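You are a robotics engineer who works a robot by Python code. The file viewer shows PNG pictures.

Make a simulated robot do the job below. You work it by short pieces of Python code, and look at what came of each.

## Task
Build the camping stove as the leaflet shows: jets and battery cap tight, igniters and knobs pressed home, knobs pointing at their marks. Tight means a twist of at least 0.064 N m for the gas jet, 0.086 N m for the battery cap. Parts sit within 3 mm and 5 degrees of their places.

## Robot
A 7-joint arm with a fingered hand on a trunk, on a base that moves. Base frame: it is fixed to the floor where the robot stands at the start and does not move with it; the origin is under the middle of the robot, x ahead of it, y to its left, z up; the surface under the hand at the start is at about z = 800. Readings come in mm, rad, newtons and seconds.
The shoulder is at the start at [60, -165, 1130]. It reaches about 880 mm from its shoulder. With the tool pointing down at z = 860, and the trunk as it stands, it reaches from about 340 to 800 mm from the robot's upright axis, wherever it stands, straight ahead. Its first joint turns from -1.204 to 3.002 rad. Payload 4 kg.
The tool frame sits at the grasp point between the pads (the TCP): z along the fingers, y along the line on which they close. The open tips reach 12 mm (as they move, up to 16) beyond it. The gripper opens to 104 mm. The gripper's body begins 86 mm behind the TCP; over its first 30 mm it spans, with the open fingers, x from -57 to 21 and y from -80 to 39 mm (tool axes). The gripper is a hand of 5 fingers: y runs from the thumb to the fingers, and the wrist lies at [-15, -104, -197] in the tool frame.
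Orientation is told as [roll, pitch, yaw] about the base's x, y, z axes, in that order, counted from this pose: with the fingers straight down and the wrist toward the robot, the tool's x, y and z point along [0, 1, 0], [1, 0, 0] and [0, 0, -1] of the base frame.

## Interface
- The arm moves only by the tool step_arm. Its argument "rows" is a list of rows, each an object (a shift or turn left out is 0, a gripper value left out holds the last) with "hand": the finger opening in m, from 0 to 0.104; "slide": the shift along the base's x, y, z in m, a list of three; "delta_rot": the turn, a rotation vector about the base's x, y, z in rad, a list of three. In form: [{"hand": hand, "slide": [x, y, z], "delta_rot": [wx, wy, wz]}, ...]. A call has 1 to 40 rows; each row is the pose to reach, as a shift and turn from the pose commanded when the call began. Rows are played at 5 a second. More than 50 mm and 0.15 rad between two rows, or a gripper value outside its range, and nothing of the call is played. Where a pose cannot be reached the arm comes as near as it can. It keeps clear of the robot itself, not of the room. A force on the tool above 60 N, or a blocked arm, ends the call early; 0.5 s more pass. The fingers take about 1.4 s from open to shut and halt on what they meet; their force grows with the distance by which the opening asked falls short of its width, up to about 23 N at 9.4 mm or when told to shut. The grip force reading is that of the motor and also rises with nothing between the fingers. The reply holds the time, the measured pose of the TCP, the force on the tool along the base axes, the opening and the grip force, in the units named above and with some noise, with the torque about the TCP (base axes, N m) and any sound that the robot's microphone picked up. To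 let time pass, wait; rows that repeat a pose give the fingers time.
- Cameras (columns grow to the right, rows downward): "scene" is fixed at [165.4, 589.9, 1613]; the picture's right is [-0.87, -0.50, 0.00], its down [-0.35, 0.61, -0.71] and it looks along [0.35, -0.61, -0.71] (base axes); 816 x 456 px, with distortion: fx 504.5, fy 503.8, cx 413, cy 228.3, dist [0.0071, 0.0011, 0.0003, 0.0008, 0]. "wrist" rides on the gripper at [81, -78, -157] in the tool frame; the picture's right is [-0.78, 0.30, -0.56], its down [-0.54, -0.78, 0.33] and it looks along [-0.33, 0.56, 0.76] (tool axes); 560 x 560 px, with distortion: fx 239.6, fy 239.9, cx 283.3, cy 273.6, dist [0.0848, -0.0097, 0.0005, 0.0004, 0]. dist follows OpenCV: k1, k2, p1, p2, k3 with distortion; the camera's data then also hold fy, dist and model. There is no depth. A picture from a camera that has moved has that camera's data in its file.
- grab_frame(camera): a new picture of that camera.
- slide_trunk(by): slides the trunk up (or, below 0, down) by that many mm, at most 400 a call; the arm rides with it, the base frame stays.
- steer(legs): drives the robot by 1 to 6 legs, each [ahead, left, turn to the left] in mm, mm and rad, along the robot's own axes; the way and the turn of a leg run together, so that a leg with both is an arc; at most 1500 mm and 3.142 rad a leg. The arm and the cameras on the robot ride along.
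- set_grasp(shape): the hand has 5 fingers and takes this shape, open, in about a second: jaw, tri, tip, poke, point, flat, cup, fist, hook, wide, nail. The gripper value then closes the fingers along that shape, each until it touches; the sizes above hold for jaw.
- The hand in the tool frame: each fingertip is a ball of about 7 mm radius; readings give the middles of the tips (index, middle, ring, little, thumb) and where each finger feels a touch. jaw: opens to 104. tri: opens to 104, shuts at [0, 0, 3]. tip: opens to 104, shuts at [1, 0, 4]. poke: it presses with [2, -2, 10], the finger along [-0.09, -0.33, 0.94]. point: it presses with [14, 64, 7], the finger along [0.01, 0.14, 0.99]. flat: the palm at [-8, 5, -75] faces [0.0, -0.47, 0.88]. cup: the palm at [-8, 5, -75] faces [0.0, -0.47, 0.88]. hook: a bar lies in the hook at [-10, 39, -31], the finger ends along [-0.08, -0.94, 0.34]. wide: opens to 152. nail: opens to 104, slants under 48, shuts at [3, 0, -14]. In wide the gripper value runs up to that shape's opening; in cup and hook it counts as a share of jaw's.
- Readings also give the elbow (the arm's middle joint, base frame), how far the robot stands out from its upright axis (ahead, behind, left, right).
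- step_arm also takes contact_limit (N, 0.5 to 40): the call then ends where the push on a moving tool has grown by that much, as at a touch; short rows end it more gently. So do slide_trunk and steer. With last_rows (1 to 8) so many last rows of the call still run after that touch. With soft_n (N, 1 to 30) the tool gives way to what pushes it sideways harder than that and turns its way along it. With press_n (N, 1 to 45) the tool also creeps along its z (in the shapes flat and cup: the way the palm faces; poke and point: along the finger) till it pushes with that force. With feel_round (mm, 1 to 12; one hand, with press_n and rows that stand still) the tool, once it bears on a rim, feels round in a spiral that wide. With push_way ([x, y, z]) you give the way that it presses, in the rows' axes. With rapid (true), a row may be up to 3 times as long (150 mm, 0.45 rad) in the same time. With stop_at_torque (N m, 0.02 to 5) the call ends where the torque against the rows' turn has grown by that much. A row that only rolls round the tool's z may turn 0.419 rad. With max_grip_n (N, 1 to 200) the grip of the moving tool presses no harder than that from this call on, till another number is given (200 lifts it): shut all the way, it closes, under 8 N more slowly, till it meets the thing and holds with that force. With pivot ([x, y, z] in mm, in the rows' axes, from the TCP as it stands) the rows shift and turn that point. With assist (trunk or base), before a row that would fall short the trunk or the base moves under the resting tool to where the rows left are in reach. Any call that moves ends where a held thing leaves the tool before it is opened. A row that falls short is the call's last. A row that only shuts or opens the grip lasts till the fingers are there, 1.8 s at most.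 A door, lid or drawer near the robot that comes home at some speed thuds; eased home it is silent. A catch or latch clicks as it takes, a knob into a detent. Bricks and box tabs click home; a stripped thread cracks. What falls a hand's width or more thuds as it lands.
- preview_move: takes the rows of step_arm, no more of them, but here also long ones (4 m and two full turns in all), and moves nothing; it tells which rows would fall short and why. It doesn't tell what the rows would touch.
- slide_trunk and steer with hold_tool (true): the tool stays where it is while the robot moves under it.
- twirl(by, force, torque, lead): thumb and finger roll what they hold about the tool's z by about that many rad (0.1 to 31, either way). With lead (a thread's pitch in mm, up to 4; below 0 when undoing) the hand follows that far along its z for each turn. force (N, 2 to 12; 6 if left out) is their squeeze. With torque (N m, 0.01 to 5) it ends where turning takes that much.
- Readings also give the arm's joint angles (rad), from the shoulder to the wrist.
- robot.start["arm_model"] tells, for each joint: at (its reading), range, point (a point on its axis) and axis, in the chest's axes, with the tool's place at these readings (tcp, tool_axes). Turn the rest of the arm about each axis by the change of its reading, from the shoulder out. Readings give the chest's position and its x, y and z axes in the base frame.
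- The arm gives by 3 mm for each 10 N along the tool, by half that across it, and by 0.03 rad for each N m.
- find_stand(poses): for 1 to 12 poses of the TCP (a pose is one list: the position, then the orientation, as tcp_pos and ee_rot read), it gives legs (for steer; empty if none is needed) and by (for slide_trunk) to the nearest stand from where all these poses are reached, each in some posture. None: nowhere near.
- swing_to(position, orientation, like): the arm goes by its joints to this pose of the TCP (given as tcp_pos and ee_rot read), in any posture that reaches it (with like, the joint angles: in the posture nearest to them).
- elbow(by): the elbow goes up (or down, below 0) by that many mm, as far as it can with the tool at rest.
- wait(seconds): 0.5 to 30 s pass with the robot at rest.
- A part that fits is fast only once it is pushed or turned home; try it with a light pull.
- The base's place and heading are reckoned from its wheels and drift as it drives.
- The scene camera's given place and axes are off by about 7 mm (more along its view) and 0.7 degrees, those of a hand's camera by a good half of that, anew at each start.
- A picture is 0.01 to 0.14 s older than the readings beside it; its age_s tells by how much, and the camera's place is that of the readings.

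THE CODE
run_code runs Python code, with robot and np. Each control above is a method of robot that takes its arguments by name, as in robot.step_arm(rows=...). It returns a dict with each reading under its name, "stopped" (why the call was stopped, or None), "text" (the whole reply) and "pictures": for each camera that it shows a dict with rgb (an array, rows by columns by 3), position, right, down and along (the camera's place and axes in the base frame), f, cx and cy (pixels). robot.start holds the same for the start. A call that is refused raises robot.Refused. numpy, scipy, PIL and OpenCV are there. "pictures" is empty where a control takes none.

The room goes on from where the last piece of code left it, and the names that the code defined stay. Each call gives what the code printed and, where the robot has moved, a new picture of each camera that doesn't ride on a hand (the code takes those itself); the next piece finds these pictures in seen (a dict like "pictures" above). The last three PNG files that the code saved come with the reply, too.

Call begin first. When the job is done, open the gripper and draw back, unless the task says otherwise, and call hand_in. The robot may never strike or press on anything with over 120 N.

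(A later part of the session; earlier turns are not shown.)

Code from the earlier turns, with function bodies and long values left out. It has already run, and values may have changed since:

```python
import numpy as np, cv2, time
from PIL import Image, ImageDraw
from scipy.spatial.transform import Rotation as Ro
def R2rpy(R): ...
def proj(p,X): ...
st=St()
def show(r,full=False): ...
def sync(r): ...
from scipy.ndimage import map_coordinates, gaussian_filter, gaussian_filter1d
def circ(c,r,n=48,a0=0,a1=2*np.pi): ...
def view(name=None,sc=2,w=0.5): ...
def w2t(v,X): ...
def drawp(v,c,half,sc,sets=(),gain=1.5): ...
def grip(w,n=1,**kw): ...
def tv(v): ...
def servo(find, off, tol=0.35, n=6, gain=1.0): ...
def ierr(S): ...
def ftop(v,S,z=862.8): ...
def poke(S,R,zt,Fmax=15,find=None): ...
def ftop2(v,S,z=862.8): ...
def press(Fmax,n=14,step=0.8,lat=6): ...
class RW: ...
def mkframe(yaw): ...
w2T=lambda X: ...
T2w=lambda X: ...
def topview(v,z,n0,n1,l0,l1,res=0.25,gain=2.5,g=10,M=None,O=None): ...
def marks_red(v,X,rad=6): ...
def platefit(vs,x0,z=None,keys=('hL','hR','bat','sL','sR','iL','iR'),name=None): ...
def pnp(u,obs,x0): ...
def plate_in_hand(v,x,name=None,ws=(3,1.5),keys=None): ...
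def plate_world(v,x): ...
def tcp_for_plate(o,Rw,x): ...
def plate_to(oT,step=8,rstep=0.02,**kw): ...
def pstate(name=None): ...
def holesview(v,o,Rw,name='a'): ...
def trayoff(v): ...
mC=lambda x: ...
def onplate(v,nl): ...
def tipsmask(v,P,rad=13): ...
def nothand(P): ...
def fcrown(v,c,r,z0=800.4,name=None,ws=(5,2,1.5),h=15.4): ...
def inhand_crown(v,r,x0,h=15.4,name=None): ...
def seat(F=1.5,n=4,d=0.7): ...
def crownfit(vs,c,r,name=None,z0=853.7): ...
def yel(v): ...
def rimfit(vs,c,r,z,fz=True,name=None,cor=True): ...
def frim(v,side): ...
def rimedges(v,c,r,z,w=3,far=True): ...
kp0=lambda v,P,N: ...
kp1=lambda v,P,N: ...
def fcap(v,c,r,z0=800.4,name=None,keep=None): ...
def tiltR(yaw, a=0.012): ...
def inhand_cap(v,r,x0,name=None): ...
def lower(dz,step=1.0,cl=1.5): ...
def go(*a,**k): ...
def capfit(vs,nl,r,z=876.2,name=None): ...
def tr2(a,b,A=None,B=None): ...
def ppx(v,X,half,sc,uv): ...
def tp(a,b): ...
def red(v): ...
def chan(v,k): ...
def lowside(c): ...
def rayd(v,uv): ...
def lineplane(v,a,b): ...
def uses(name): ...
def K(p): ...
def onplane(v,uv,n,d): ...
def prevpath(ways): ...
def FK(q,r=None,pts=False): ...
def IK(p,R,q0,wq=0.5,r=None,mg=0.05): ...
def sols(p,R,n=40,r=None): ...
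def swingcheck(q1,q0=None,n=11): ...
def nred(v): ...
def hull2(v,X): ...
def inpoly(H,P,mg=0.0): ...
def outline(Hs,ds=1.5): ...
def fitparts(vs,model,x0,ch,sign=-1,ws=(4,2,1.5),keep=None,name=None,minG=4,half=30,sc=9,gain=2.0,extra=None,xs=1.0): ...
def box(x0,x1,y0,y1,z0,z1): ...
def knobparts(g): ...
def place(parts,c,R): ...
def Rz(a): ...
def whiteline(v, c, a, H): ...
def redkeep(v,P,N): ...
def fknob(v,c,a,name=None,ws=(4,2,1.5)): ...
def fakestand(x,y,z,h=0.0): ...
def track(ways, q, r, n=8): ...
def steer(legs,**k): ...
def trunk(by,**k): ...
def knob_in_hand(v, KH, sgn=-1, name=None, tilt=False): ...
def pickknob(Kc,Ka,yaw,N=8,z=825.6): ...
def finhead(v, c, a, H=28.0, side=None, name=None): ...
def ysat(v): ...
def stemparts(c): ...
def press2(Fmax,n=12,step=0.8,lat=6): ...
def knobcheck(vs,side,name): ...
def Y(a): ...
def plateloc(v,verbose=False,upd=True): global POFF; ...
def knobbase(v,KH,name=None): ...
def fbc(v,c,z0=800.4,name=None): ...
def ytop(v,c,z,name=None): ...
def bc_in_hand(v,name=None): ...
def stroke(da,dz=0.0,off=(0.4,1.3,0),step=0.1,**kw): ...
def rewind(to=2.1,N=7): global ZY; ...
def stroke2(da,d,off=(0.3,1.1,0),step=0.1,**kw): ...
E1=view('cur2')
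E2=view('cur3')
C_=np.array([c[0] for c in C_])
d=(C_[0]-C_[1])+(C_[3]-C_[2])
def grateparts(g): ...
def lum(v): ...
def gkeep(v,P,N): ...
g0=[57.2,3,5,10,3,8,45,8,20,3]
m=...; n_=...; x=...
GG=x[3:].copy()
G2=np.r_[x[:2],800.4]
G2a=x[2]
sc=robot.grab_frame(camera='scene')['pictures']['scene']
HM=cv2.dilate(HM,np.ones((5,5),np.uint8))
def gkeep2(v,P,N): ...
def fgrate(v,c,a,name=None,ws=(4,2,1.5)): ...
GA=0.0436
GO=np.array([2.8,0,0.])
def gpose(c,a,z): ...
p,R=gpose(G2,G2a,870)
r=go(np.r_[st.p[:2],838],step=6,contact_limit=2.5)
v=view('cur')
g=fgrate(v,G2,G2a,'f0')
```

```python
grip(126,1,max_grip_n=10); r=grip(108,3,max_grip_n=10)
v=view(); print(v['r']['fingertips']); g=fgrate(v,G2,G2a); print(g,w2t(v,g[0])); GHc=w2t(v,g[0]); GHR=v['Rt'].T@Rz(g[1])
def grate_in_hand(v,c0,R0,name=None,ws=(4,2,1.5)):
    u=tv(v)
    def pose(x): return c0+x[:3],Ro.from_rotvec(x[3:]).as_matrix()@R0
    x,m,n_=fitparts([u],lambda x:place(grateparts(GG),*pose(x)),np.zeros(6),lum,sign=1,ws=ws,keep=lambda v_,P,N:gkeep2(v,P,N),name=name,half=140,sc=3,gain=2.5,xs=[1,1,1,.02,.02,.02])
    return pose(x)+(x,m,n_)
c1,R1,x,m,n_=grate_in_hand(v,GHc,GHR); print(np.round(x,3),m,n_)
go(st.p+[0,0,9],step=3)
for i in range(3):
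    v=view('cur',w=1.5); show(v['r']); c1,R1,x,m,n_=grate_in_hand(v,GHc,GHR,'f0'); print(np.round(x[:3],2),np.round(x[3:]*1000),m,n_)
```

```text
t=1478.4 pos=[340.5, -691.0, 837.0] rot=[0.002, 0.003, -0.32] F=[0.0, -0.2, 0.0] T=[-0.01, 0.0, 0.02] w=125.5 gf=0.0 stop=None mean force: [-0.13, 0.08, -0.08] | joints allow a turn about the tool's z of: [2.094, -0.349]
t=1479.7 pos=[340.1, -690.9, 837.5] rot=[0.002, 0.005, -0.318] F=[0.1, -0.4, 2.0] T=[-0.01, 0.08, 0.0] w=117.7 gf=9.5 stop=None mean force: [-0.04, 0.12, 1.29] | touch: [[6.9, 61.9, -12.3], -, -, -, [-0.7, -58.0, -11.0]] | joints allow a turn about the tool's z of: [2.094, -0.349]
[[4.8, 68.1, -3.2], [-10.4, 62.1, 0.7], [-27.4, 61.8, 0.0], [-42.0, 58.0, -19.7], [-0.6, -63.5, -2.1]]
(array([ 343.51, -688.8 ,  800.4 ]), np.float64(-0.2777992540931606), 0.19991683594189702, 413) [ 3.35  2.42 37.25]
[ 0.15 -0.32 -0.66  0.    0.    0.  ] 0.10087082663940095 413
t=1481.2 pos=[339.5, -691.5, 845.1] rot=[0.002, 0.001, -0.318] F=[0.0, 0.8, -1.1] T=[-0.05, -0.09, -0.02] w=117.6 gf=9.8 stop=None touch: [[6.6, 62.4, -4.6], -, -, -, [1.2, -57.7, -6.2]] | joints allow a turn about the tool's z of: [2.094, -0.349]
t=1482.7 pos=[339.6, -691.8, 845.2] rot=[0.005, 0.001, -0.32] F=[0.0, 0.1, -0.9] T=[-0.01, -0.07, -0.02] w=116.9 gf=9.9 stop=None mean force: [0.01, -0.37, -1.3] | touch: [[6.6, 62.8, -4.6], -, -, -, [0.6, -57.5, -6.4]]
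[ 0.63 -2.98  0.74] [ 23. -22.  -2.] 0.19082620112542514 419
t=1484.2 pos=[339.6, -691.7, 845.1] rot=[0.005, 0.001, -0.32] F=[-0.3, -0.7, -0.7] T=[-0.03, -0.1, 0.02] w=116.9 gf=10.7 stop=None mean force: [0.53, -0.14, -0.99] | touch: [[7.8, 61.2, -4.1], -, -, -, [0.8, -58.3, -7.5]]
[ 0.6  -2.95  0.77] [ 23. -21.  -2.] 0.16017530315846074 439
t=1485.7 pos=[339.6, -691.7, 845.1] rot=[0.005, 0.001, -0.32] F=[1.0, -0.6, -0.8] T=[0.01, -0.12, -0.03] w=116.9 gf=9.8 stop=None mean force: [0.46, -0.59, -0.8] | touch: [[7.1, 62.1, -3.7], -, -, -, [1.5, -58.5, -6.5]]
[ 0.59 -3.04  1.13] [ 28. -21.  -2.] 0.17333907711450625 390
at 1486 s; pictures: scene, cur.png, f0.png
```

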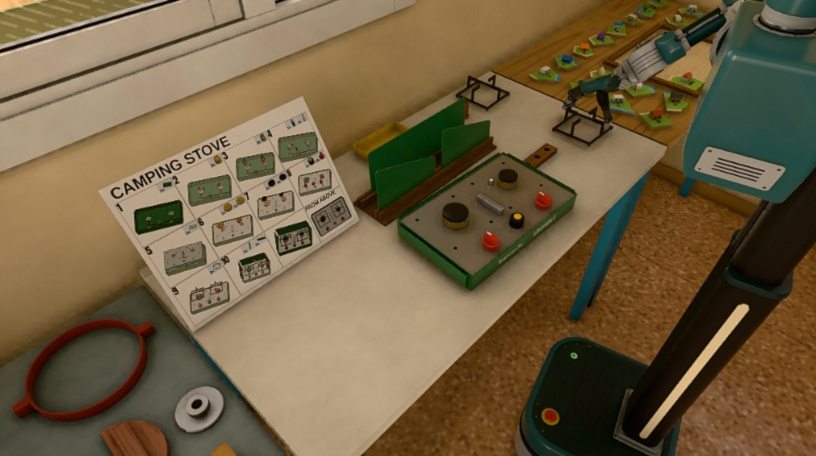

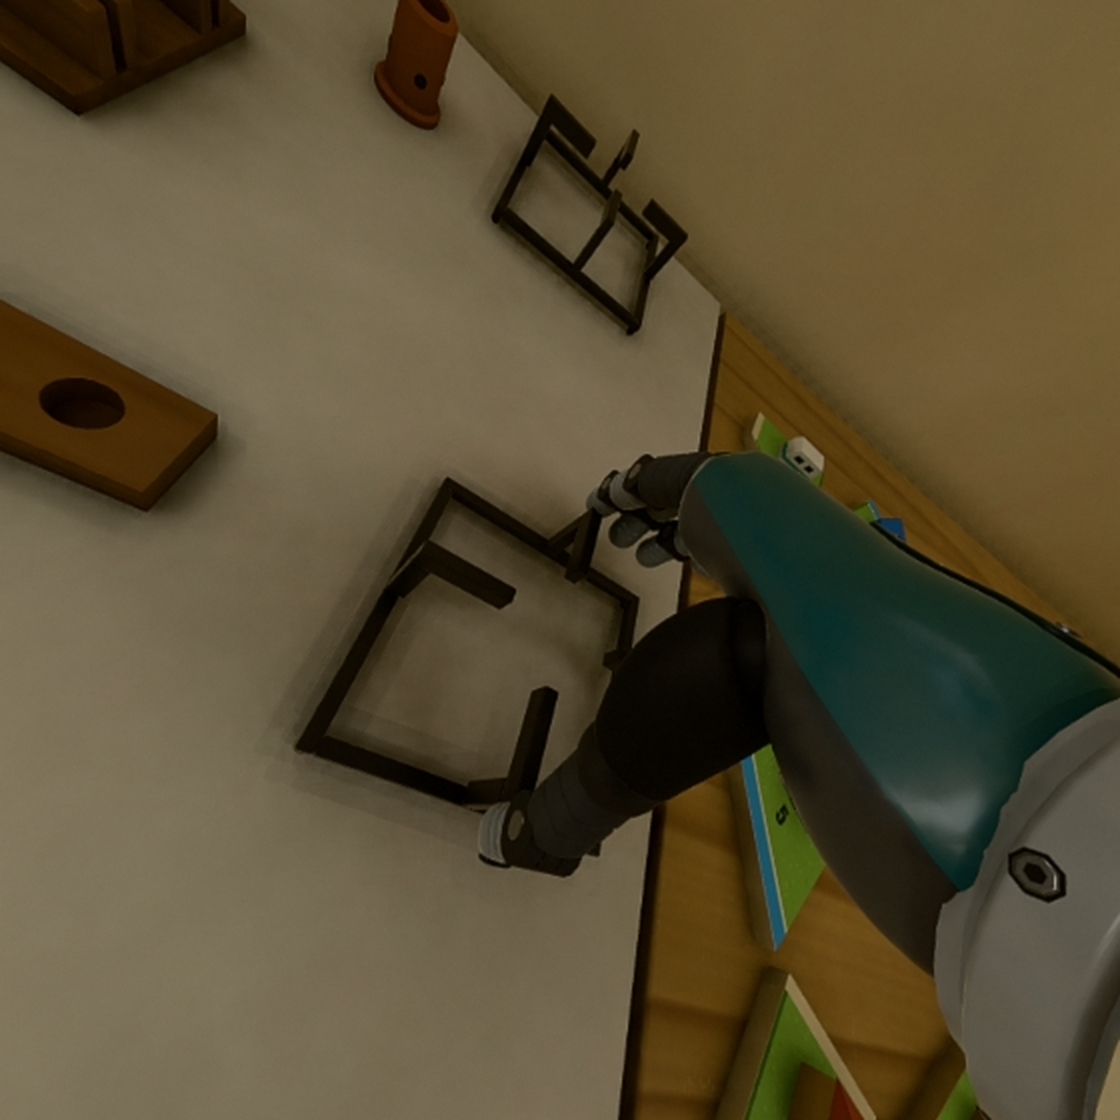

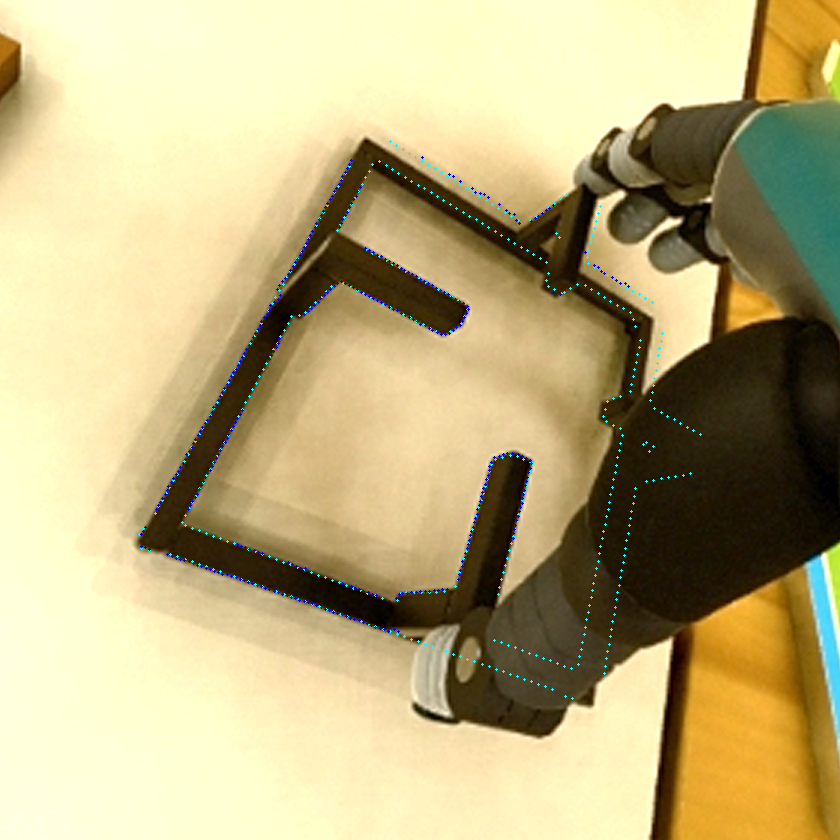

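```python
r=lower(10,1.5,2.0)
grip(137,1); sync(st.last); st.R=Y(G2a-GA)
v=view(); g=fgrate(v,G2,G2a); print(g); G2,G2a=g[0],g[1]
p,R=gpose(G2,G2a,837); go(p,R,step=3,contact_limit=2.5)
v,e=servo(lambda v:fgrate(v,G2,G2a)[0],np.array([2.8,2.0,0]),tol=0.8,n=3)
grip(128,1,max_grip_n=200); r=grip(96,3)
v=view(); print(v['r']['fingertips']); g=fgrate(v,G2,G2a); print(g,w2t(v,g[0])); GHc=w2t(v,g[0]); GHR=v['Rt'].T@Rz(g[1])
go(st.p+[0,0,8],step=2)
c1,R1=GHc,GHR
for i in range(4):
    v=view('cur',w=1.5); show(v['r']); c1,R1,x,m,n_=grate_in_hand(v,c1,R1,'f0',ws=(6,3,2,1.5)); print(np.round(c1-GHc,2),np.round(Ro.from_matrix(R1@GHR.T).as_rotvec()*1000),m,n_)
```

```text
t=1486.8 pos=[339.7, -692.0, 845.1] rot=[0.005, 0.001, -0.32] F=[0.9, 0.8, -0.3] T=[0.0, -0.11, 0.01] w=116.9 gf=10.1 stop=stopped in row 3: the force on the tool changed by as much as was asked; the commanded pose now lies on the row's line, as far along as the tool got touch: [[6.8, 61.8, -4.8], -, -, -, [1.0, -59.1, -7.4]] | joints allow a turn about the tool's z of: [2.094, -0.349] | stopped in row 3: the force on the tool changed by as much as was asked; the commanded pose now lies on the row's line, as far along as the tool got
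[339.7, -692.0, 845.1] [0.9, 0.8, -0.3] stopped in row 3: the force on the tool changed by as much as was asked; the commanded pose now lies on the row's line, as far along as the tool got
t=1488.5 pos=[339.5, -691.9, 844.9] rot=[0.005, 0.006, -0.322] F=[-0.4, -0.1, 0.3] T=[0.01, 0.0, 0.0] w=136.3 gf=0.1 stop=None mean force: [-0.09, 0.1, -0.19] | joints allow a turn about the tool's z of: [2.094, -0.349]
(array([ 342.55, -688.94,  800.4 ]), np.float64(-0.28370234942682854), 0.20551003254235667, 461)
t=1490.1 pos=[341.7, -691.8, 838.6] rot=[0.002, 0.0, -0.326] F=[0.3, -0.6, 0.2] T=[-0.01, -0.03, -0.02] w=136.3 gf=0.0 stop=None joints allow a turn about the tool's z of: [2.094, -0.349]
servo 0 [ 342.82 -689.1   800.4 ] err [-2.47  1.06] z 837.4 rot [-4.52 -0.67 -0.55]
servo 1 [ 342.03 -688.59  800.4 ] err [0.17 0.2 ] z 837.2 rot [-2.9  -0.68 -0.99]
t=1493.3 pos=[339.7, -690.9, 837.8] rot=[0.002, 0.001, -0.326] F=[0.6, 0.1, 0.9] T=[-0.02, 0.0, 0.01] w=127.8 gf=0.0 stop=None mean force: [0.06, -0.11, -0.14] | joints allow a turn about the tool's z of: [2.094, -0.349]
t=1494.6 pos=[338.0, -690.0, 839.1] rot=[0.004, -0.002, -0.326] F=[-3.2, 1.6, 5.1] T=[-0.03, -0.12, 0.01] w=106.4 gf=23.3 stop=None mean force: [-0.72, 0.3, 2.94] | touch: [[6.8, 65.7, -11.2], -, -, -, [0.4, -54.0, -9.8]] | joints allow a turn about the tool's z of: [2.094, -0.349]
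[[7.9, 72.5, -5.3], [-10.9, 52.9, 4.3], [-27.5, 56.6, 1.5], [-43.0, 55.9, -18.2], [-0.2, -57.9, 0.6]]
(array([ 342.2 , -688.47,  800.4 ]), np.float64(-0.2820649376094261), 0.2063418888787676, 313) [ 3.12  2.79 40.15]
t=1496.4 pos=[340.2, -690.6, 846.4] rot=[0.004, -0.008, -0.328] F=[0.3, 0.1, 1.8] T=[-0.07, -0.26, 0.0] w=106.7 gf=22.8 stop=None touch: [[7.2, 65.1, -2.2], -, -, -, [0.0, -54.6, -4.1]] | joints allow a turn about the tool's z of: [2.094, -0.349]
t=1497.9 pos=[341.1, -691.4, 847.1] rot=[0.003, -0.01, -0.324] F=[2.0, -0.6, 2.4] T=[-0.11, -0.44, -0.01] w=111.7 gf=22.2 stop=None mean force: [0.21, 0.27, 3.28] | touch: [[6.2, 61.5, -2.0], -, -, -, [0.9, -58.8, -6.3]]
[ 0.37 -2.62 -0.55] [ 18. -20.  -0.] 0.18039862139725926 420
t=1499.4 pos=[339.3, -690.8, 849.3] rot=[0.006, -0.013, -0.325] F=[-1.9, 1.2, 6.0] T=[-0.12, -0.42, 0.02] w=94.8 gf=11.9 stop=None mean force: [-0.64, 0.44, 6.17] | touch: [[5.8, 63.8, -0.1], -, -, -, [0.5, -55.6, -7.9]]
[ 0.13 -1.03  1.13] [  7. -23.  -3.] 0.19941146608978855 433
t=1500.9 pos=[340.2, -690.7, 855.1] rot=[0.008, -0.038, -0.325] F=[-6.6, 1.2, 21.7] T=[-0.25, -1.13, -0.01] w=94.3 gf=4.6 stop=None mean force: [-2.46, 0.86, 13.03] | touch: [[7.9, 61.9, 6.7], -, -, -, [-0.7, -48.6, -0.6]]
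[-0.81  0.98  0.99] [ 12. -69. -20.] 0.23072328920949126 251
t=1502.4 pos=[341.0, -691.3, 854.1] rot=[0.008, -0.04, -0.325] F=[-2.3, 0.0, 18.9] T=[-0.25, -1.16, 0.0] w=97.1 gf=1.8 stop=None mean force: [-4.1, 1.01, 18.92] | touch: [[8.1, 62.8, 7.6], -, -, -, [1.3, -49.2, -3.8]]
[-0.08 -0.34 -6.73] [  65. -184.    6.] 0.22848071005139436 300
at 1502 s; pictures: scene, cur.png, f0.png
```

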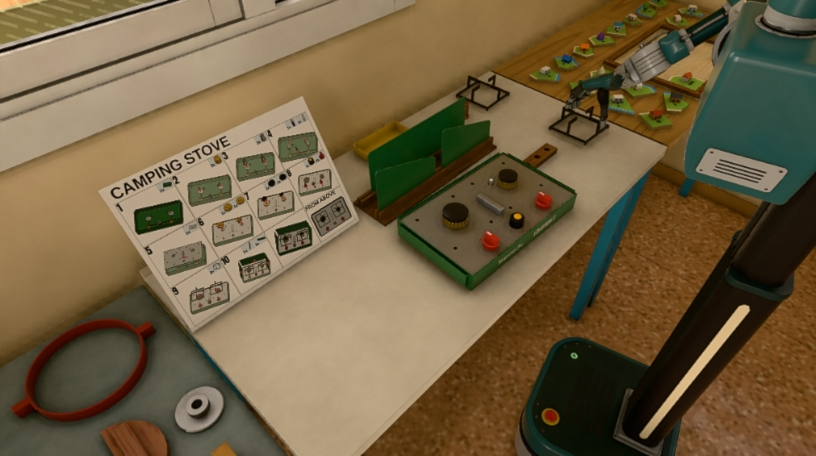

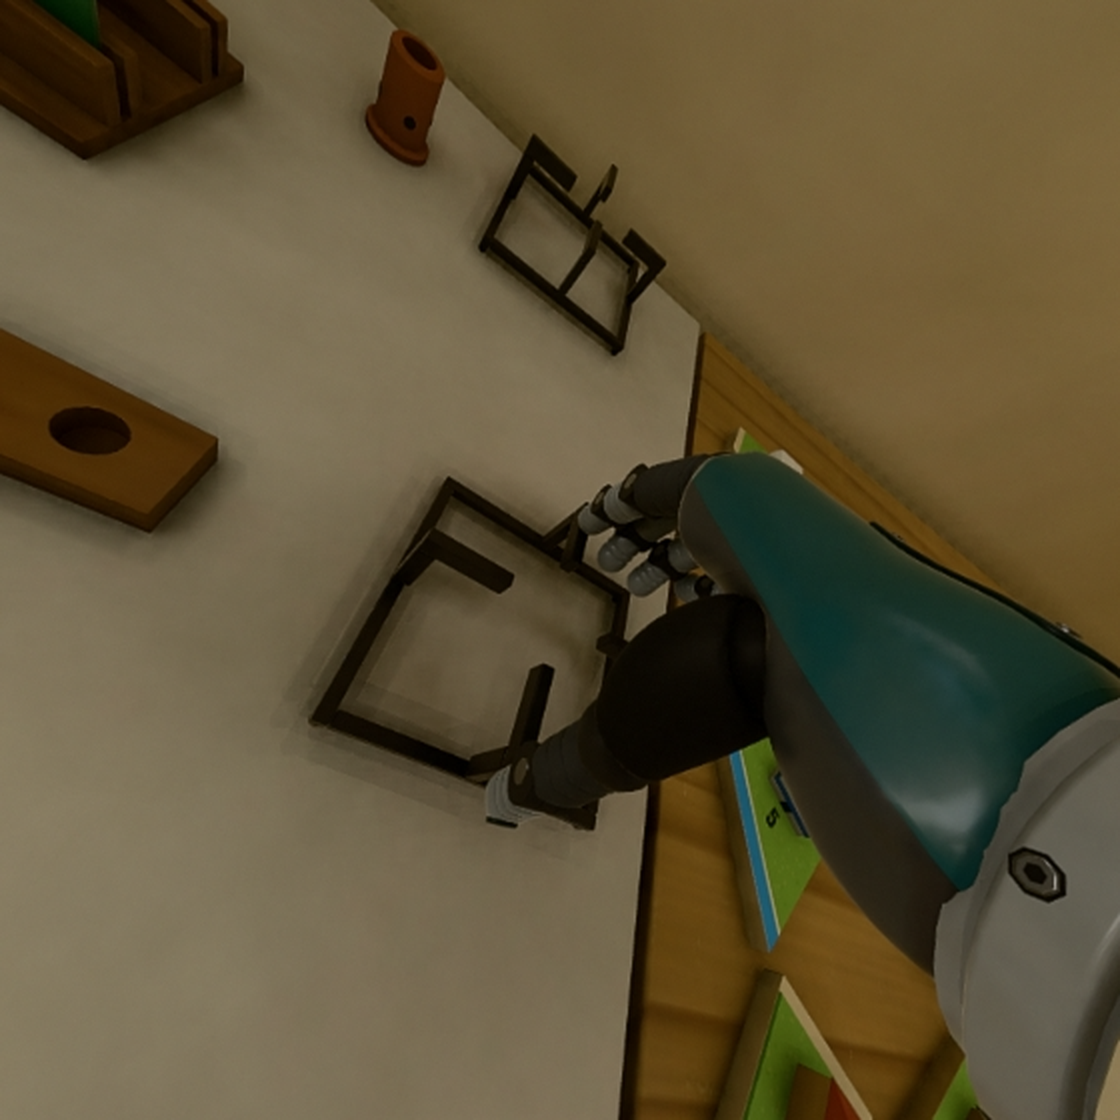

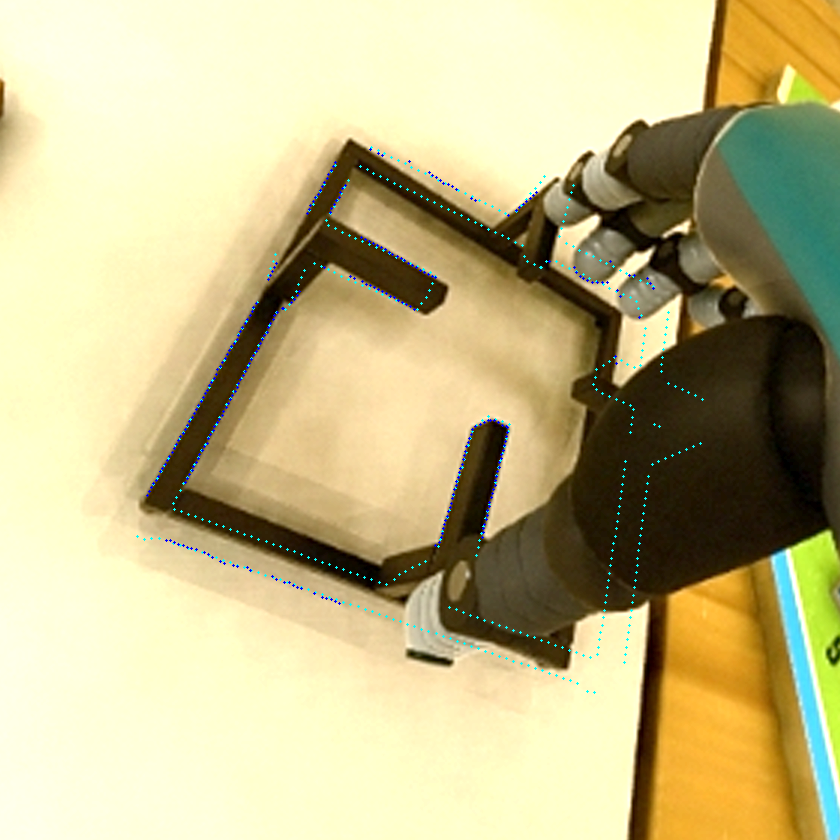

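```python
rows=[{'hand':w/1000,'slide':[0,0,dz/1000]} for w,dz in ((104,1),(112,2),(122,2),(137,2),(137,2))]
r=robot.step_arm(rows=rows); st.last=r; show(r)
r=robot.wait(seconds=0.5); st.last=r; sync(r); st.R=Y(G2a-GA)
go(st.p+[0,0,60],step=12)
v=view('cur'); g=fgrate(v,G2,G2a,'f0',ws=(8,4,2,1.5)); print(g); G2,G2a=g[0],g[1]
```

```text
t=1504.5 pos=[340.6, -691.5, 847.0] rot=[0.001, 0.0, -0.327] F=[-0.8, 0.1, 0.6] T=[-0.01, -0.02, 0.02] w=137.6 gf=0.1 stop=None mean force: [0.21, 0.17, 0.5] | joints allow a turn about the tool's z of: [2.094, -0.349]
t=1506.4 pos=[339.2, -689.7, 909.1] rot=[0.001, 0.0, -0.325] F=[-0.5, 0.2, 0.7] T=[0.0, 0.02, 0.0] w=137.1 gf=0.0 stop=None joints allow a turn about the tool's z of: [2.094, -0.349]
(array([ 338.18, -686.71,  800.4 ]), np.float64(-0.2967470759933092), 0.10535828193149488, 167)
at 1507 s; pictures: scene, cur.png, f0.png
```

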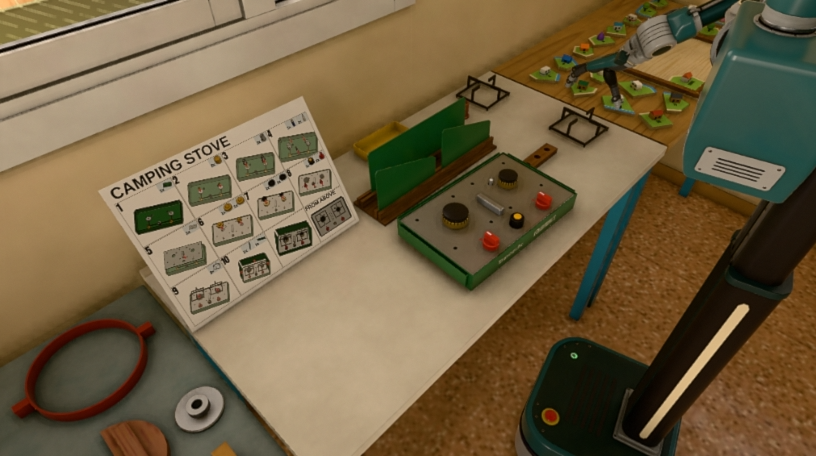

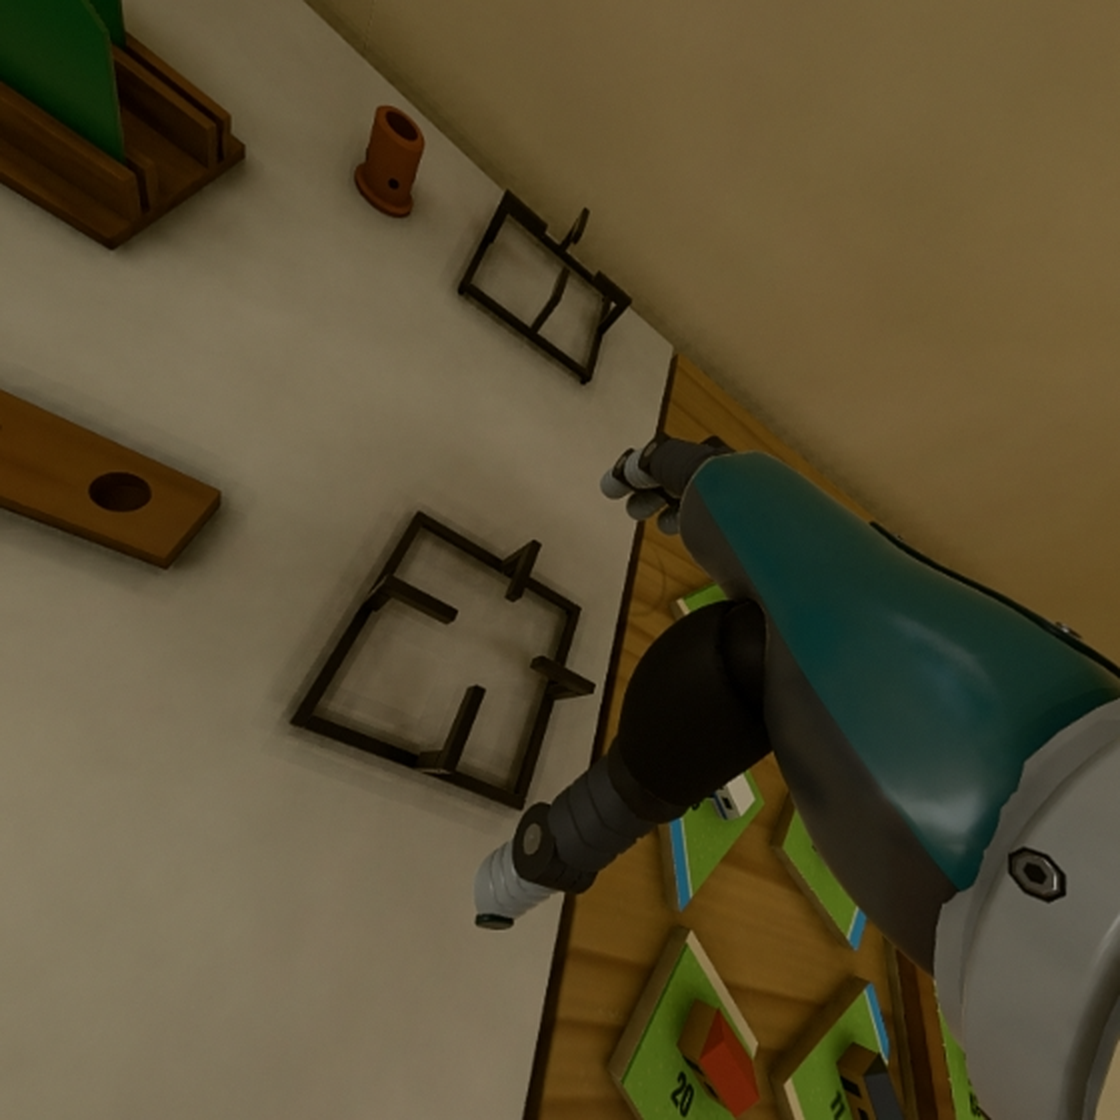

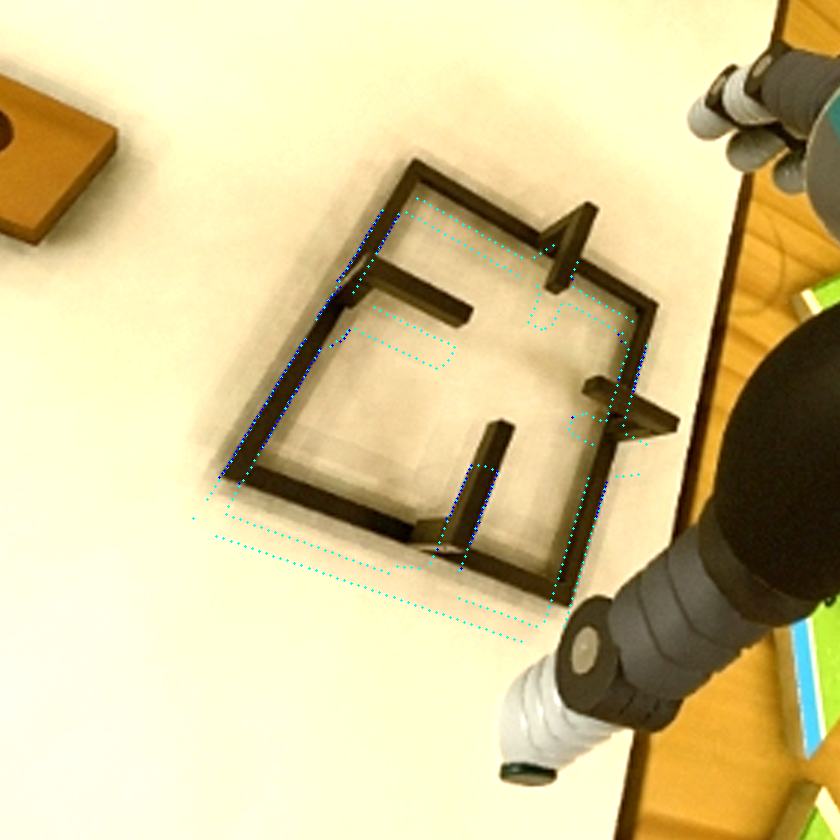

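```python
def gratelines(g):
    S,w,z0,z1,t,a,H,ha,ri,rf=g; L=[]
    for k in range(4):
        Rk=Rz(k*np.pi/2).T; s=np.linspace(0,1,12)[:,None]
        L+=[(np.array([S,-S,(z0+z1)/2])+s*[0,2*S,0])@Rk,(np.array([ri+2,0,H-ha/2])+s*[S-ri-2,0,0])@Rk]
    return np.vstack(L)
GL=gratelines(GG)
def coarse_grate(v,c,a,rng=30,da=0.15):
    L=gaussian_filter(np.minimum(v['rgb'].astype(float).mean(2),80),1.2); best=[]
    for aa in np.arange(-da,da+.001,0.03):
        X=GL@Rz(a+aa).T+c
        D=np.array([[i,j,0] for i in np.arange(-rng,rng+.1,2) for j in np.arange(-rng,rng+.1,2)])
        U=proj(v,(X[None]+D[:,None]).reshape(-1,3)); val=map_coordinates(L,U[:,::-1].T,order=1,mode='nearest')
        Q=np.clip(U.astype(int),0,559); val[HM[Q[:,1],Q[:,0]]>0]=50; s=val.reshape(len(D),-1).mean(1); k=s.argmin(); best.append((s[k],c+D[k],a+aa))
    return min(best,key=lambda b:b[0])
b_=coarse_grate(v,G2,-0.283); print(b_); g=fgrate(v,b_[1],b_[2]); print(g); G2,G2a=g[0],g[1]
r=robot.set_grasp(shape='tip'); st.last=r; grip(48,1)
HMw=HM.copy(); HM=np.zeros((560,560),np.uint8)
for poly in ([(508,700),(545,680),(600,690),(655,605),(700,590),(790,590),(790,770),(650,805),(590,790),(520,760)],[(558,575),(610,490),(660,455),(720,440),(1120,650),(1120,1120),(940,1120),(760,760),(640,660),(605,640),(590,605),(565,600)]):
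    cv2.fillPoly(HM,[(np.array(poly)/2).astype(np.int32)],1)
HM=cv2.dilate(HM,np.ones((5,5),np.uint8))
PHI=0.10
def qpose(c,a,h,phi=PHI):
    R=Y(a); R=Ro.from_rotvec(R[:,0]*(-phi)).as_matrix()@R
    pc=c+Rz(a)@[-42.1,0,0]; p=np.r_[(pc-R@np.array([0.5,0,3.7]))[:2],c[2]+h]; return p,R
p,R=qpose(G2,G2a,46.1); print(p,R@[0,-26,3.2]+p,R@[0,24.4,4.2]+p)
t=prevpath([(p+[0,0,40],R),(p,R)])
go(p+[0,0,30],R,step=12,contact_limit=3)
v=view('cur'); g=fgrate(v,G2,G2a,'f0'); print(g,v['r']['fingertips'],v['r']['joint angles'])
```

```text
(np.float64(13.036806126149083), array([ 352.18, -690.71,  800.4 ]), np.float64(-0.283))
(array([ 351.45, -690.82,  800.4 ]), np.float64(-0.2979825754463152), 0.10092108217983808, 502)
t=1509.4 pos=[339.3, -689.8, 908.6] rot=[0.001, 0.0, -0.327] F=[0.0, 0.2, -0.3] T=[0.01, 0.0, -0.02] w=48.6 gf=0.2 stop=None mean force: [-0.27, -0.11, 0.1] | joints allow a turn about the tool's z of: [2.094, -0.349]
[ 310.71 -678.83  846.5 ] [ 286.28 -671.33  840.72] [ 334.32 -686.08  844.76]
every row is in reach
t=1511.7 pos=[309.4, -678.5, 878.2] rot=[-0.002, -0.102, -0.303] F=[1.0, 0.7, -0.1] T=[0.01, -0.01, -0.03] w=47.5 gf=0.1 stop=None joints allow a turn about the tool's z of: [1.745, -5.411]
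(array([ 350.34, -690.57,  800.4 ]), np.float64(-0.295969798171093), 0.10459487815637392, 436) [[0.0, 31.2, 3.7], [-9.4, -2.8, -46.6], [-25.1, -7.4, -54.0], [-37.4, -7.9, -62.1], [0.6, -32.2, 2.9]] [1.323, 1.955, -2.145, 2.248, 0.03, -0.564, 1.553]
at 1512 s; pictures: scene, cur.png, f0.png
```

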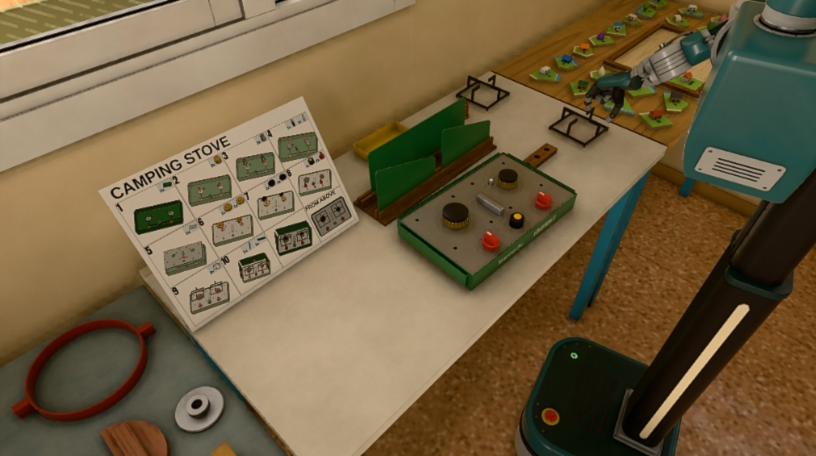

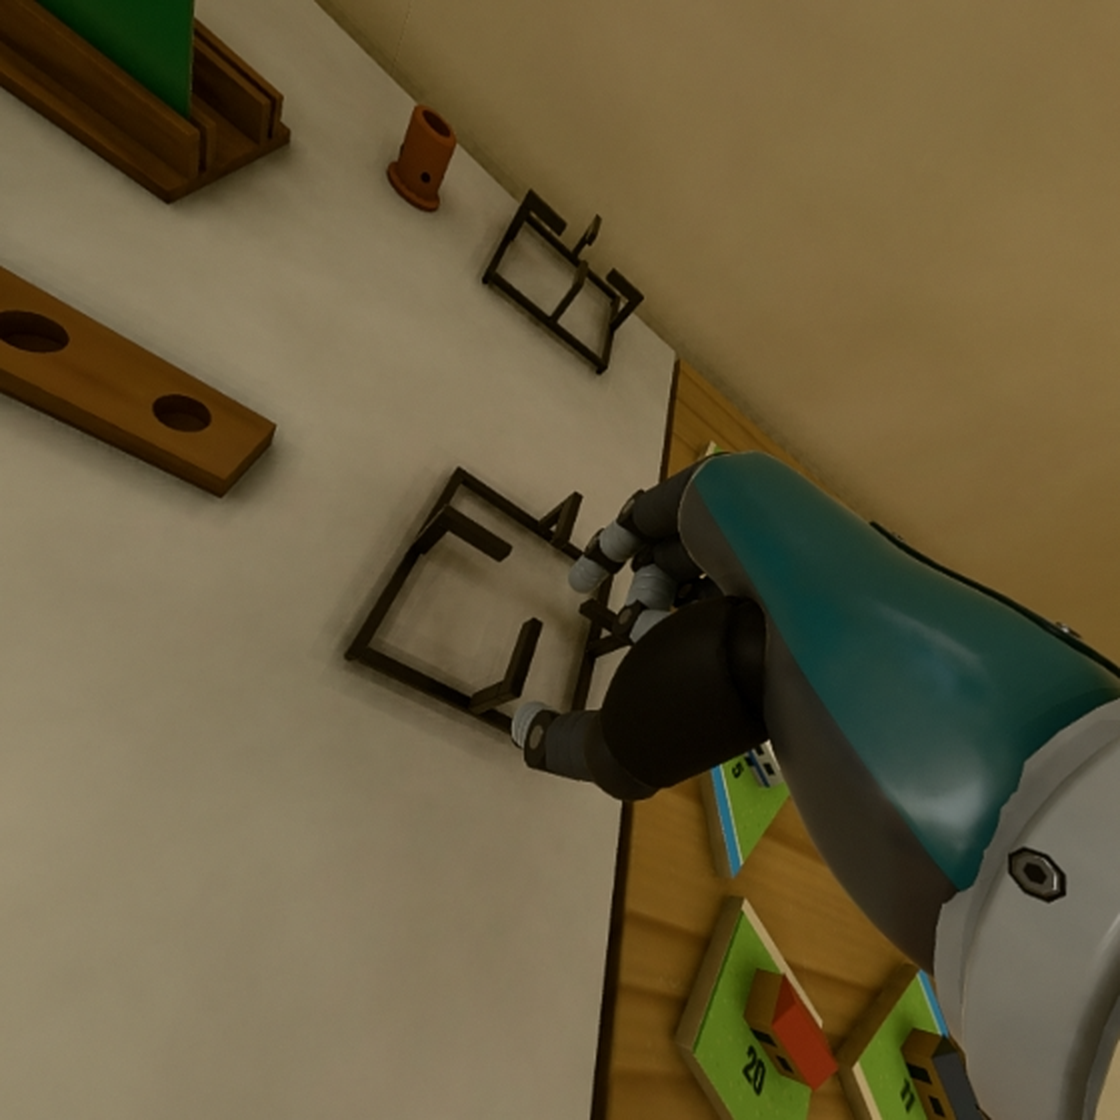

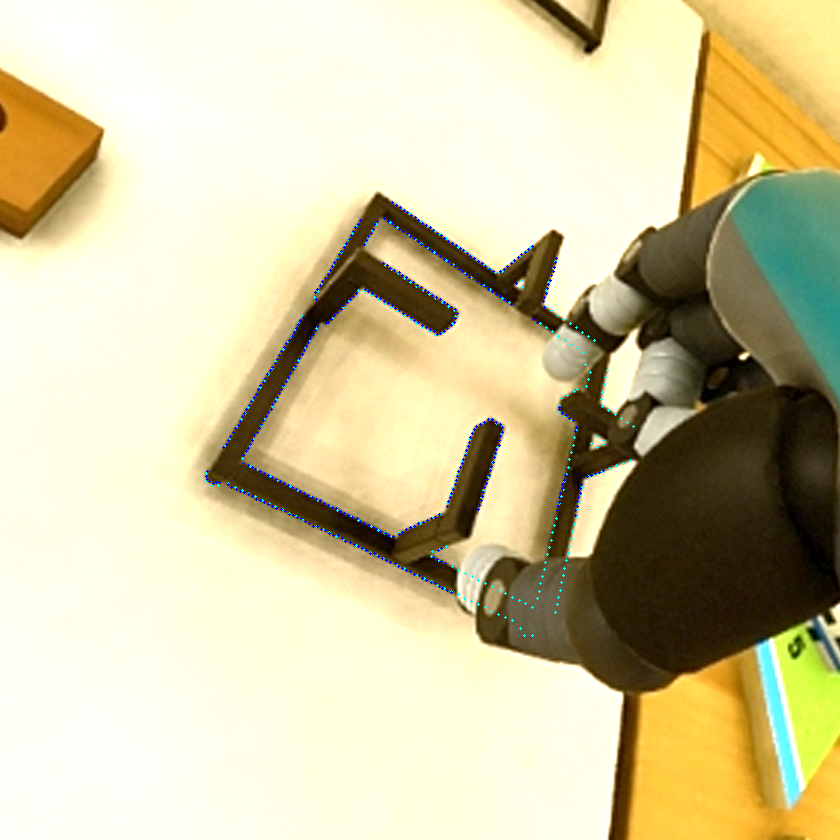

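```python
import inspect
v=view('w.png')
c,a,m,n=fgrate(v,G2,G2a,'g.png'); print(c,a,m,n, v['p'], st.p)
r=robot.grab_frame(camera='scene')
from PIL import Image
Image.fromarray(r['pictures']['scene']['rgb']).resize((1632,912)).save('s.png')
print(r['text'])
```

```text
[ 350.4  -690.57  800.4 ] -0.29573898073338006 0.10468826417781318 440 [ 309.24 -678.38  877.1 ] [ 310.71 -678.83  876.5 ]
taken
at 1513 s; pictures: scene, w.png.png, g.png.png, s.png
```

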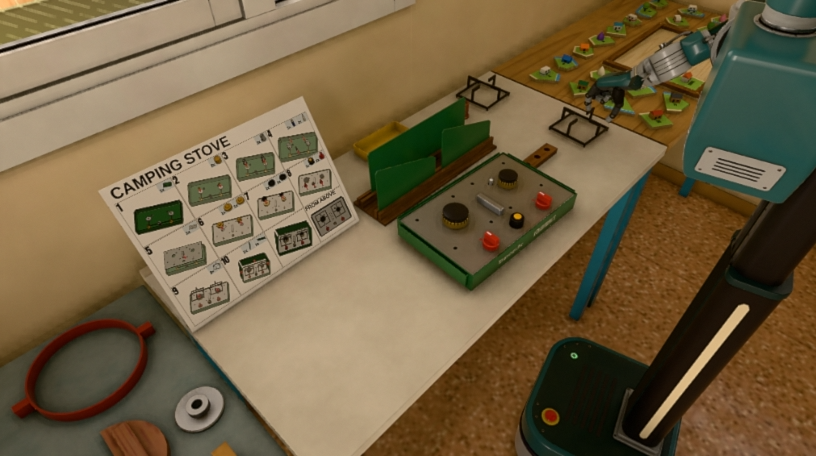

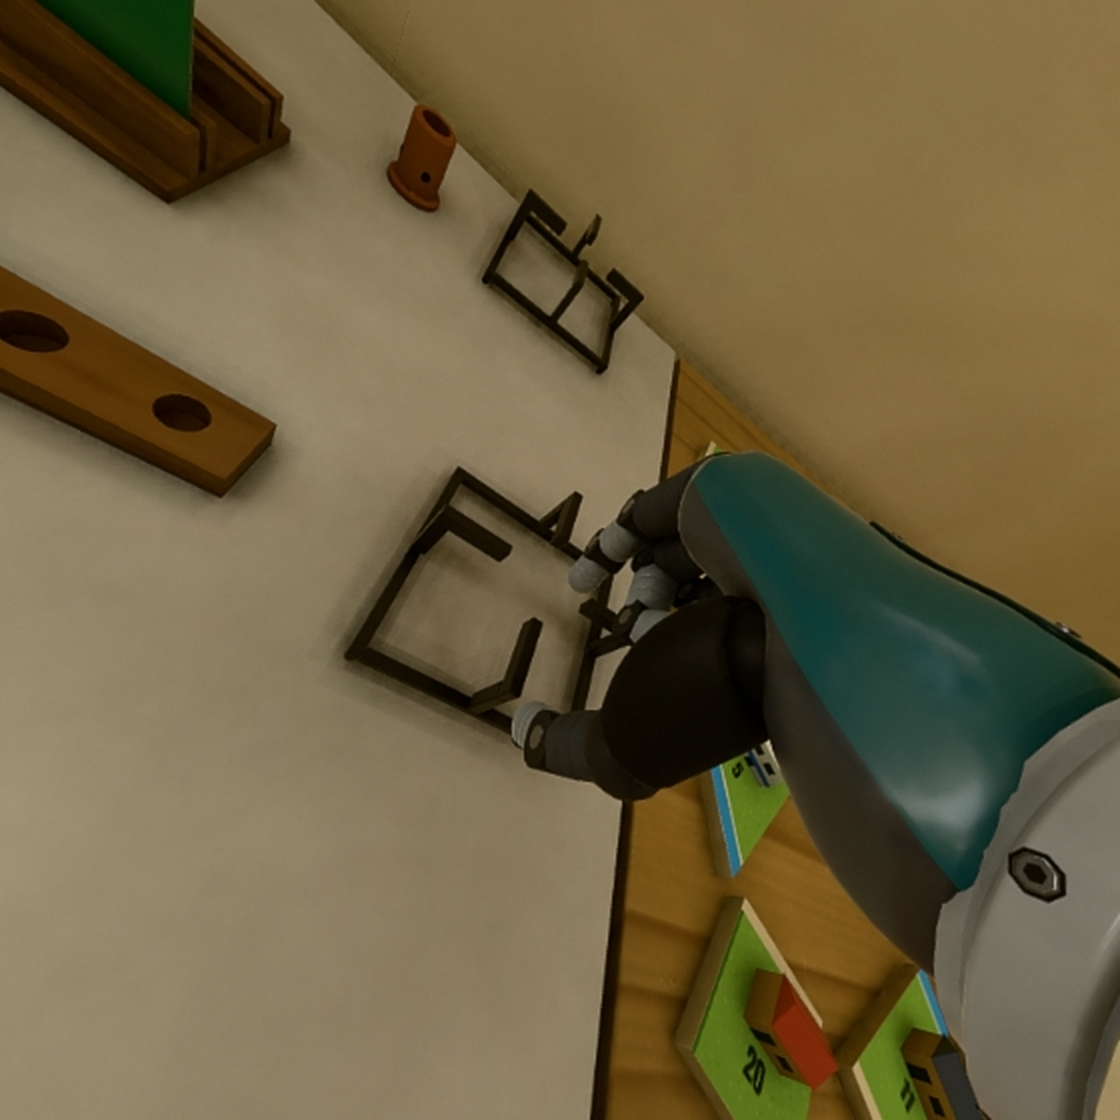

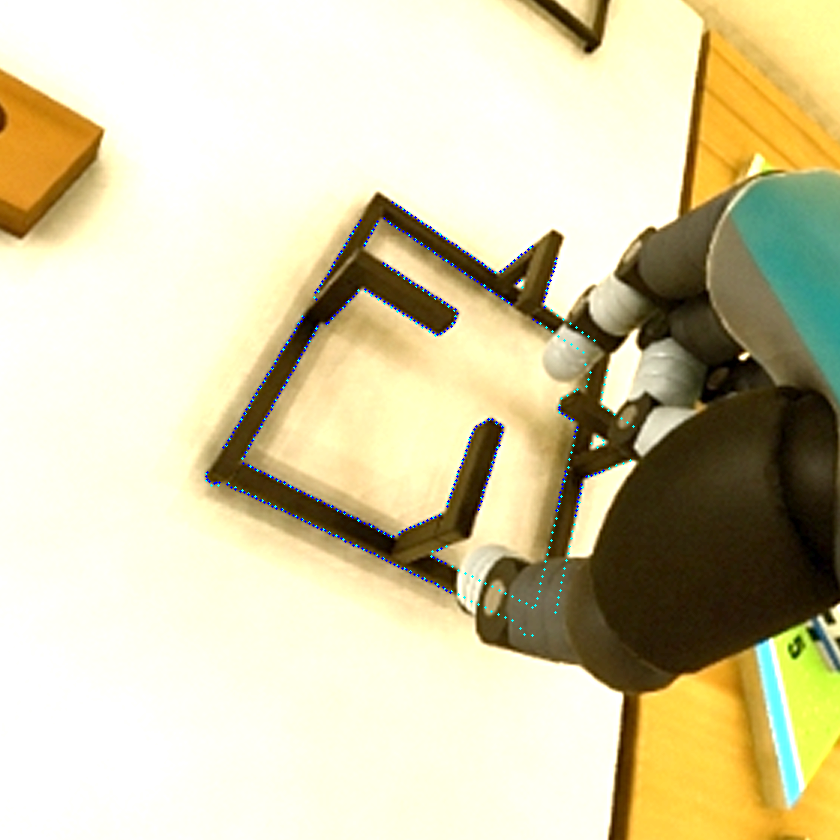

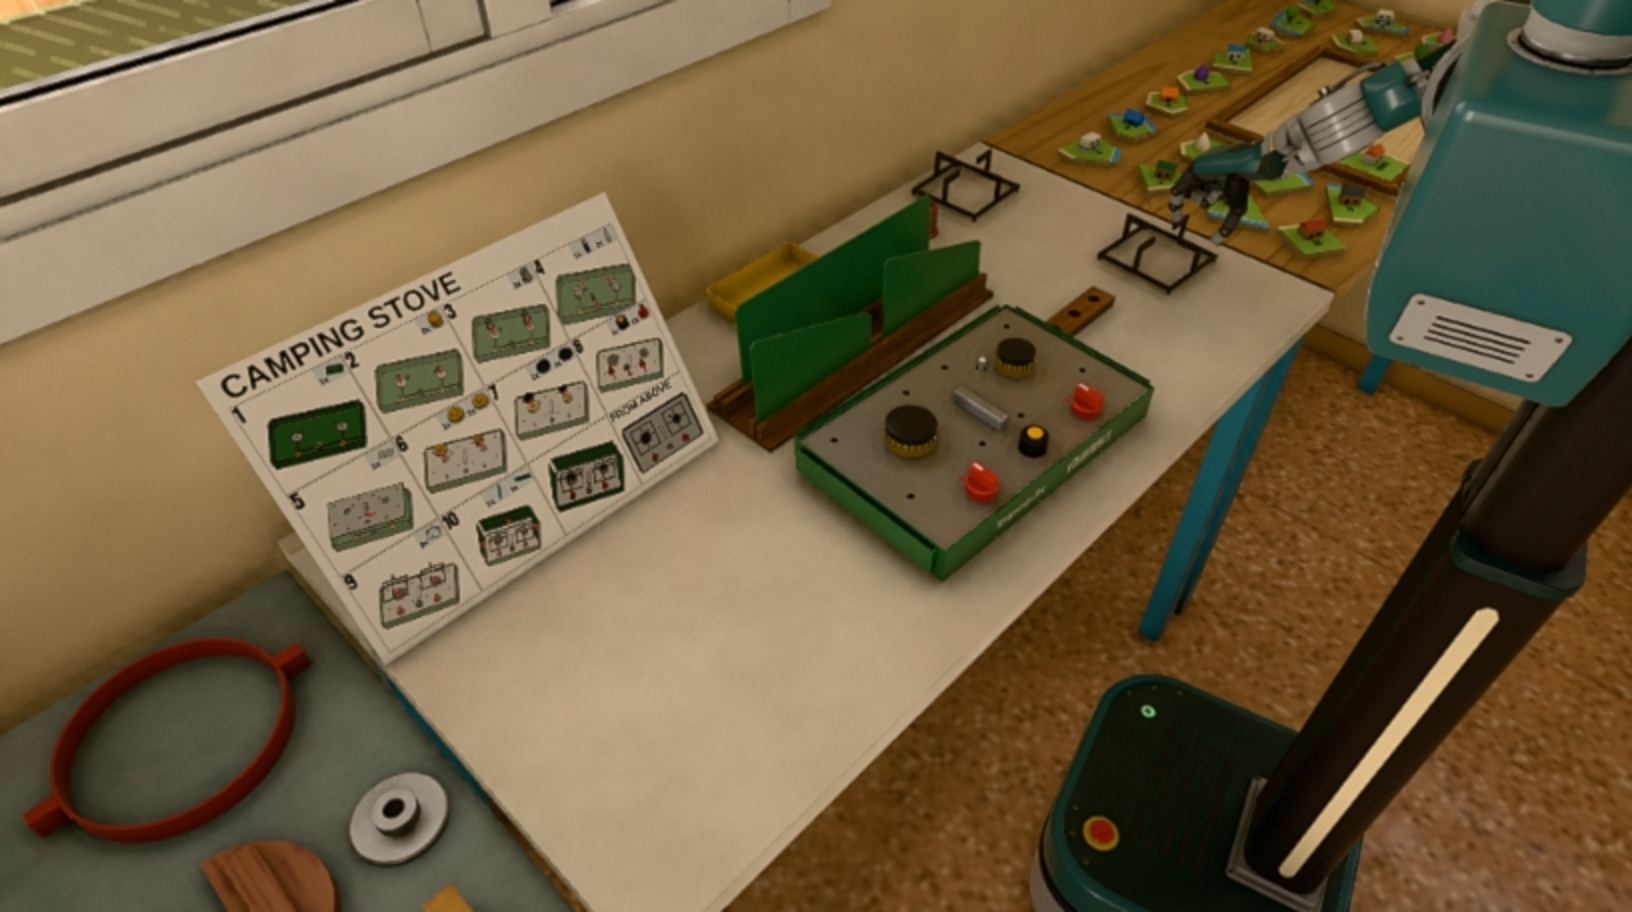

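```python
G2,G2a=c,a
p,R=qpose(G2,G2a,46.1); print(p)
go(p+[0,0,12],R,step=3,contact_limit=2.5)
def gfind(v):
    global G2,G2a
    c,a,m,n=fgrate(v,G2,G2a); G2,G2a=c,a; print('  a',round(a,4),m,n)
    return c+Rz(a)@[-42.1,0,0]
v,e=servo(gfind,[0.5,0,3.7],tol=0.4,n=4)
v=view('w'); print(v['r']['text'])
```

```text
[ 309.63 -678.67  846.5 ]
t=1514.5 pos=[309.2, -678.4, 859.3] rot=[-0.001, -0.098, -0.293] F=[0.1, -0.3, 0.1] T=[0.0, -0.01, 0.01] w=47.5 gf=0.0 stop=None joints allow a turn about the tool's z of: [1.745, -5.236]
  a -0.2954 0.11402240645684625 385
servo 0 [ 311.03 -677.73  800.4 ] err [ 1.86 -0.52] z 859.5 rot [-0.16 -2.08 -2.46]
  a -0.2951 0.19802440000708899 399
servo 1 [ 310.32 -677.44  800.4 ] err [-0.33 -0.38] z 859.7 rot [-0.77 -1.68 -2.6 ]
  a -0.2961 0.19829916856755858 397
servo 2 [ 309.78 -677.78  800.4 ] err [-0.12 -0.15] z 860.0 rot [-0.69 -2.55 -1.95]
time: 1517.5
tcp_pos: [309.2, -678.4, 860.6]
ee_rot: [0.0, -0.098, -0.293]
ft_force: [-0.3, 0.5, 0.0]
mean force: [0.36, -0.17, 0.11]
torque: [0.04, 0.01, 0.0]
width: 47.5
gripper_force: 0.0
shape: tip
fingertips: [[0.0, 31.2, 3.7], [-9.4, -2.8, -46.6], [-25.1, -7.4, -54.0], [-37.4, -7.9, -62.1], [0.6, -32.2, 2.9]]
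joint angles: [1.368, 1.92, -2.229, 2.208, -0.047, -0.557, 1.616]
elbow: [-30.9, -743.5, 1258.0]
trunk travel left (down, up): [-747.0, 163.0]
robot x, y, heading: [10.6, -251.1, -0.002]
stands out: [353.0, 240.0, 240.0, 565.0]
chest position: [8.0, -257.8, 1252.9]
chest axes: [[1.0, -0.0017, -0.0002], [0.0017, 1.0, 0.004], [0.0001, -0.004, 1.0]]
at 1518 s; pictures: scene, w.png
```

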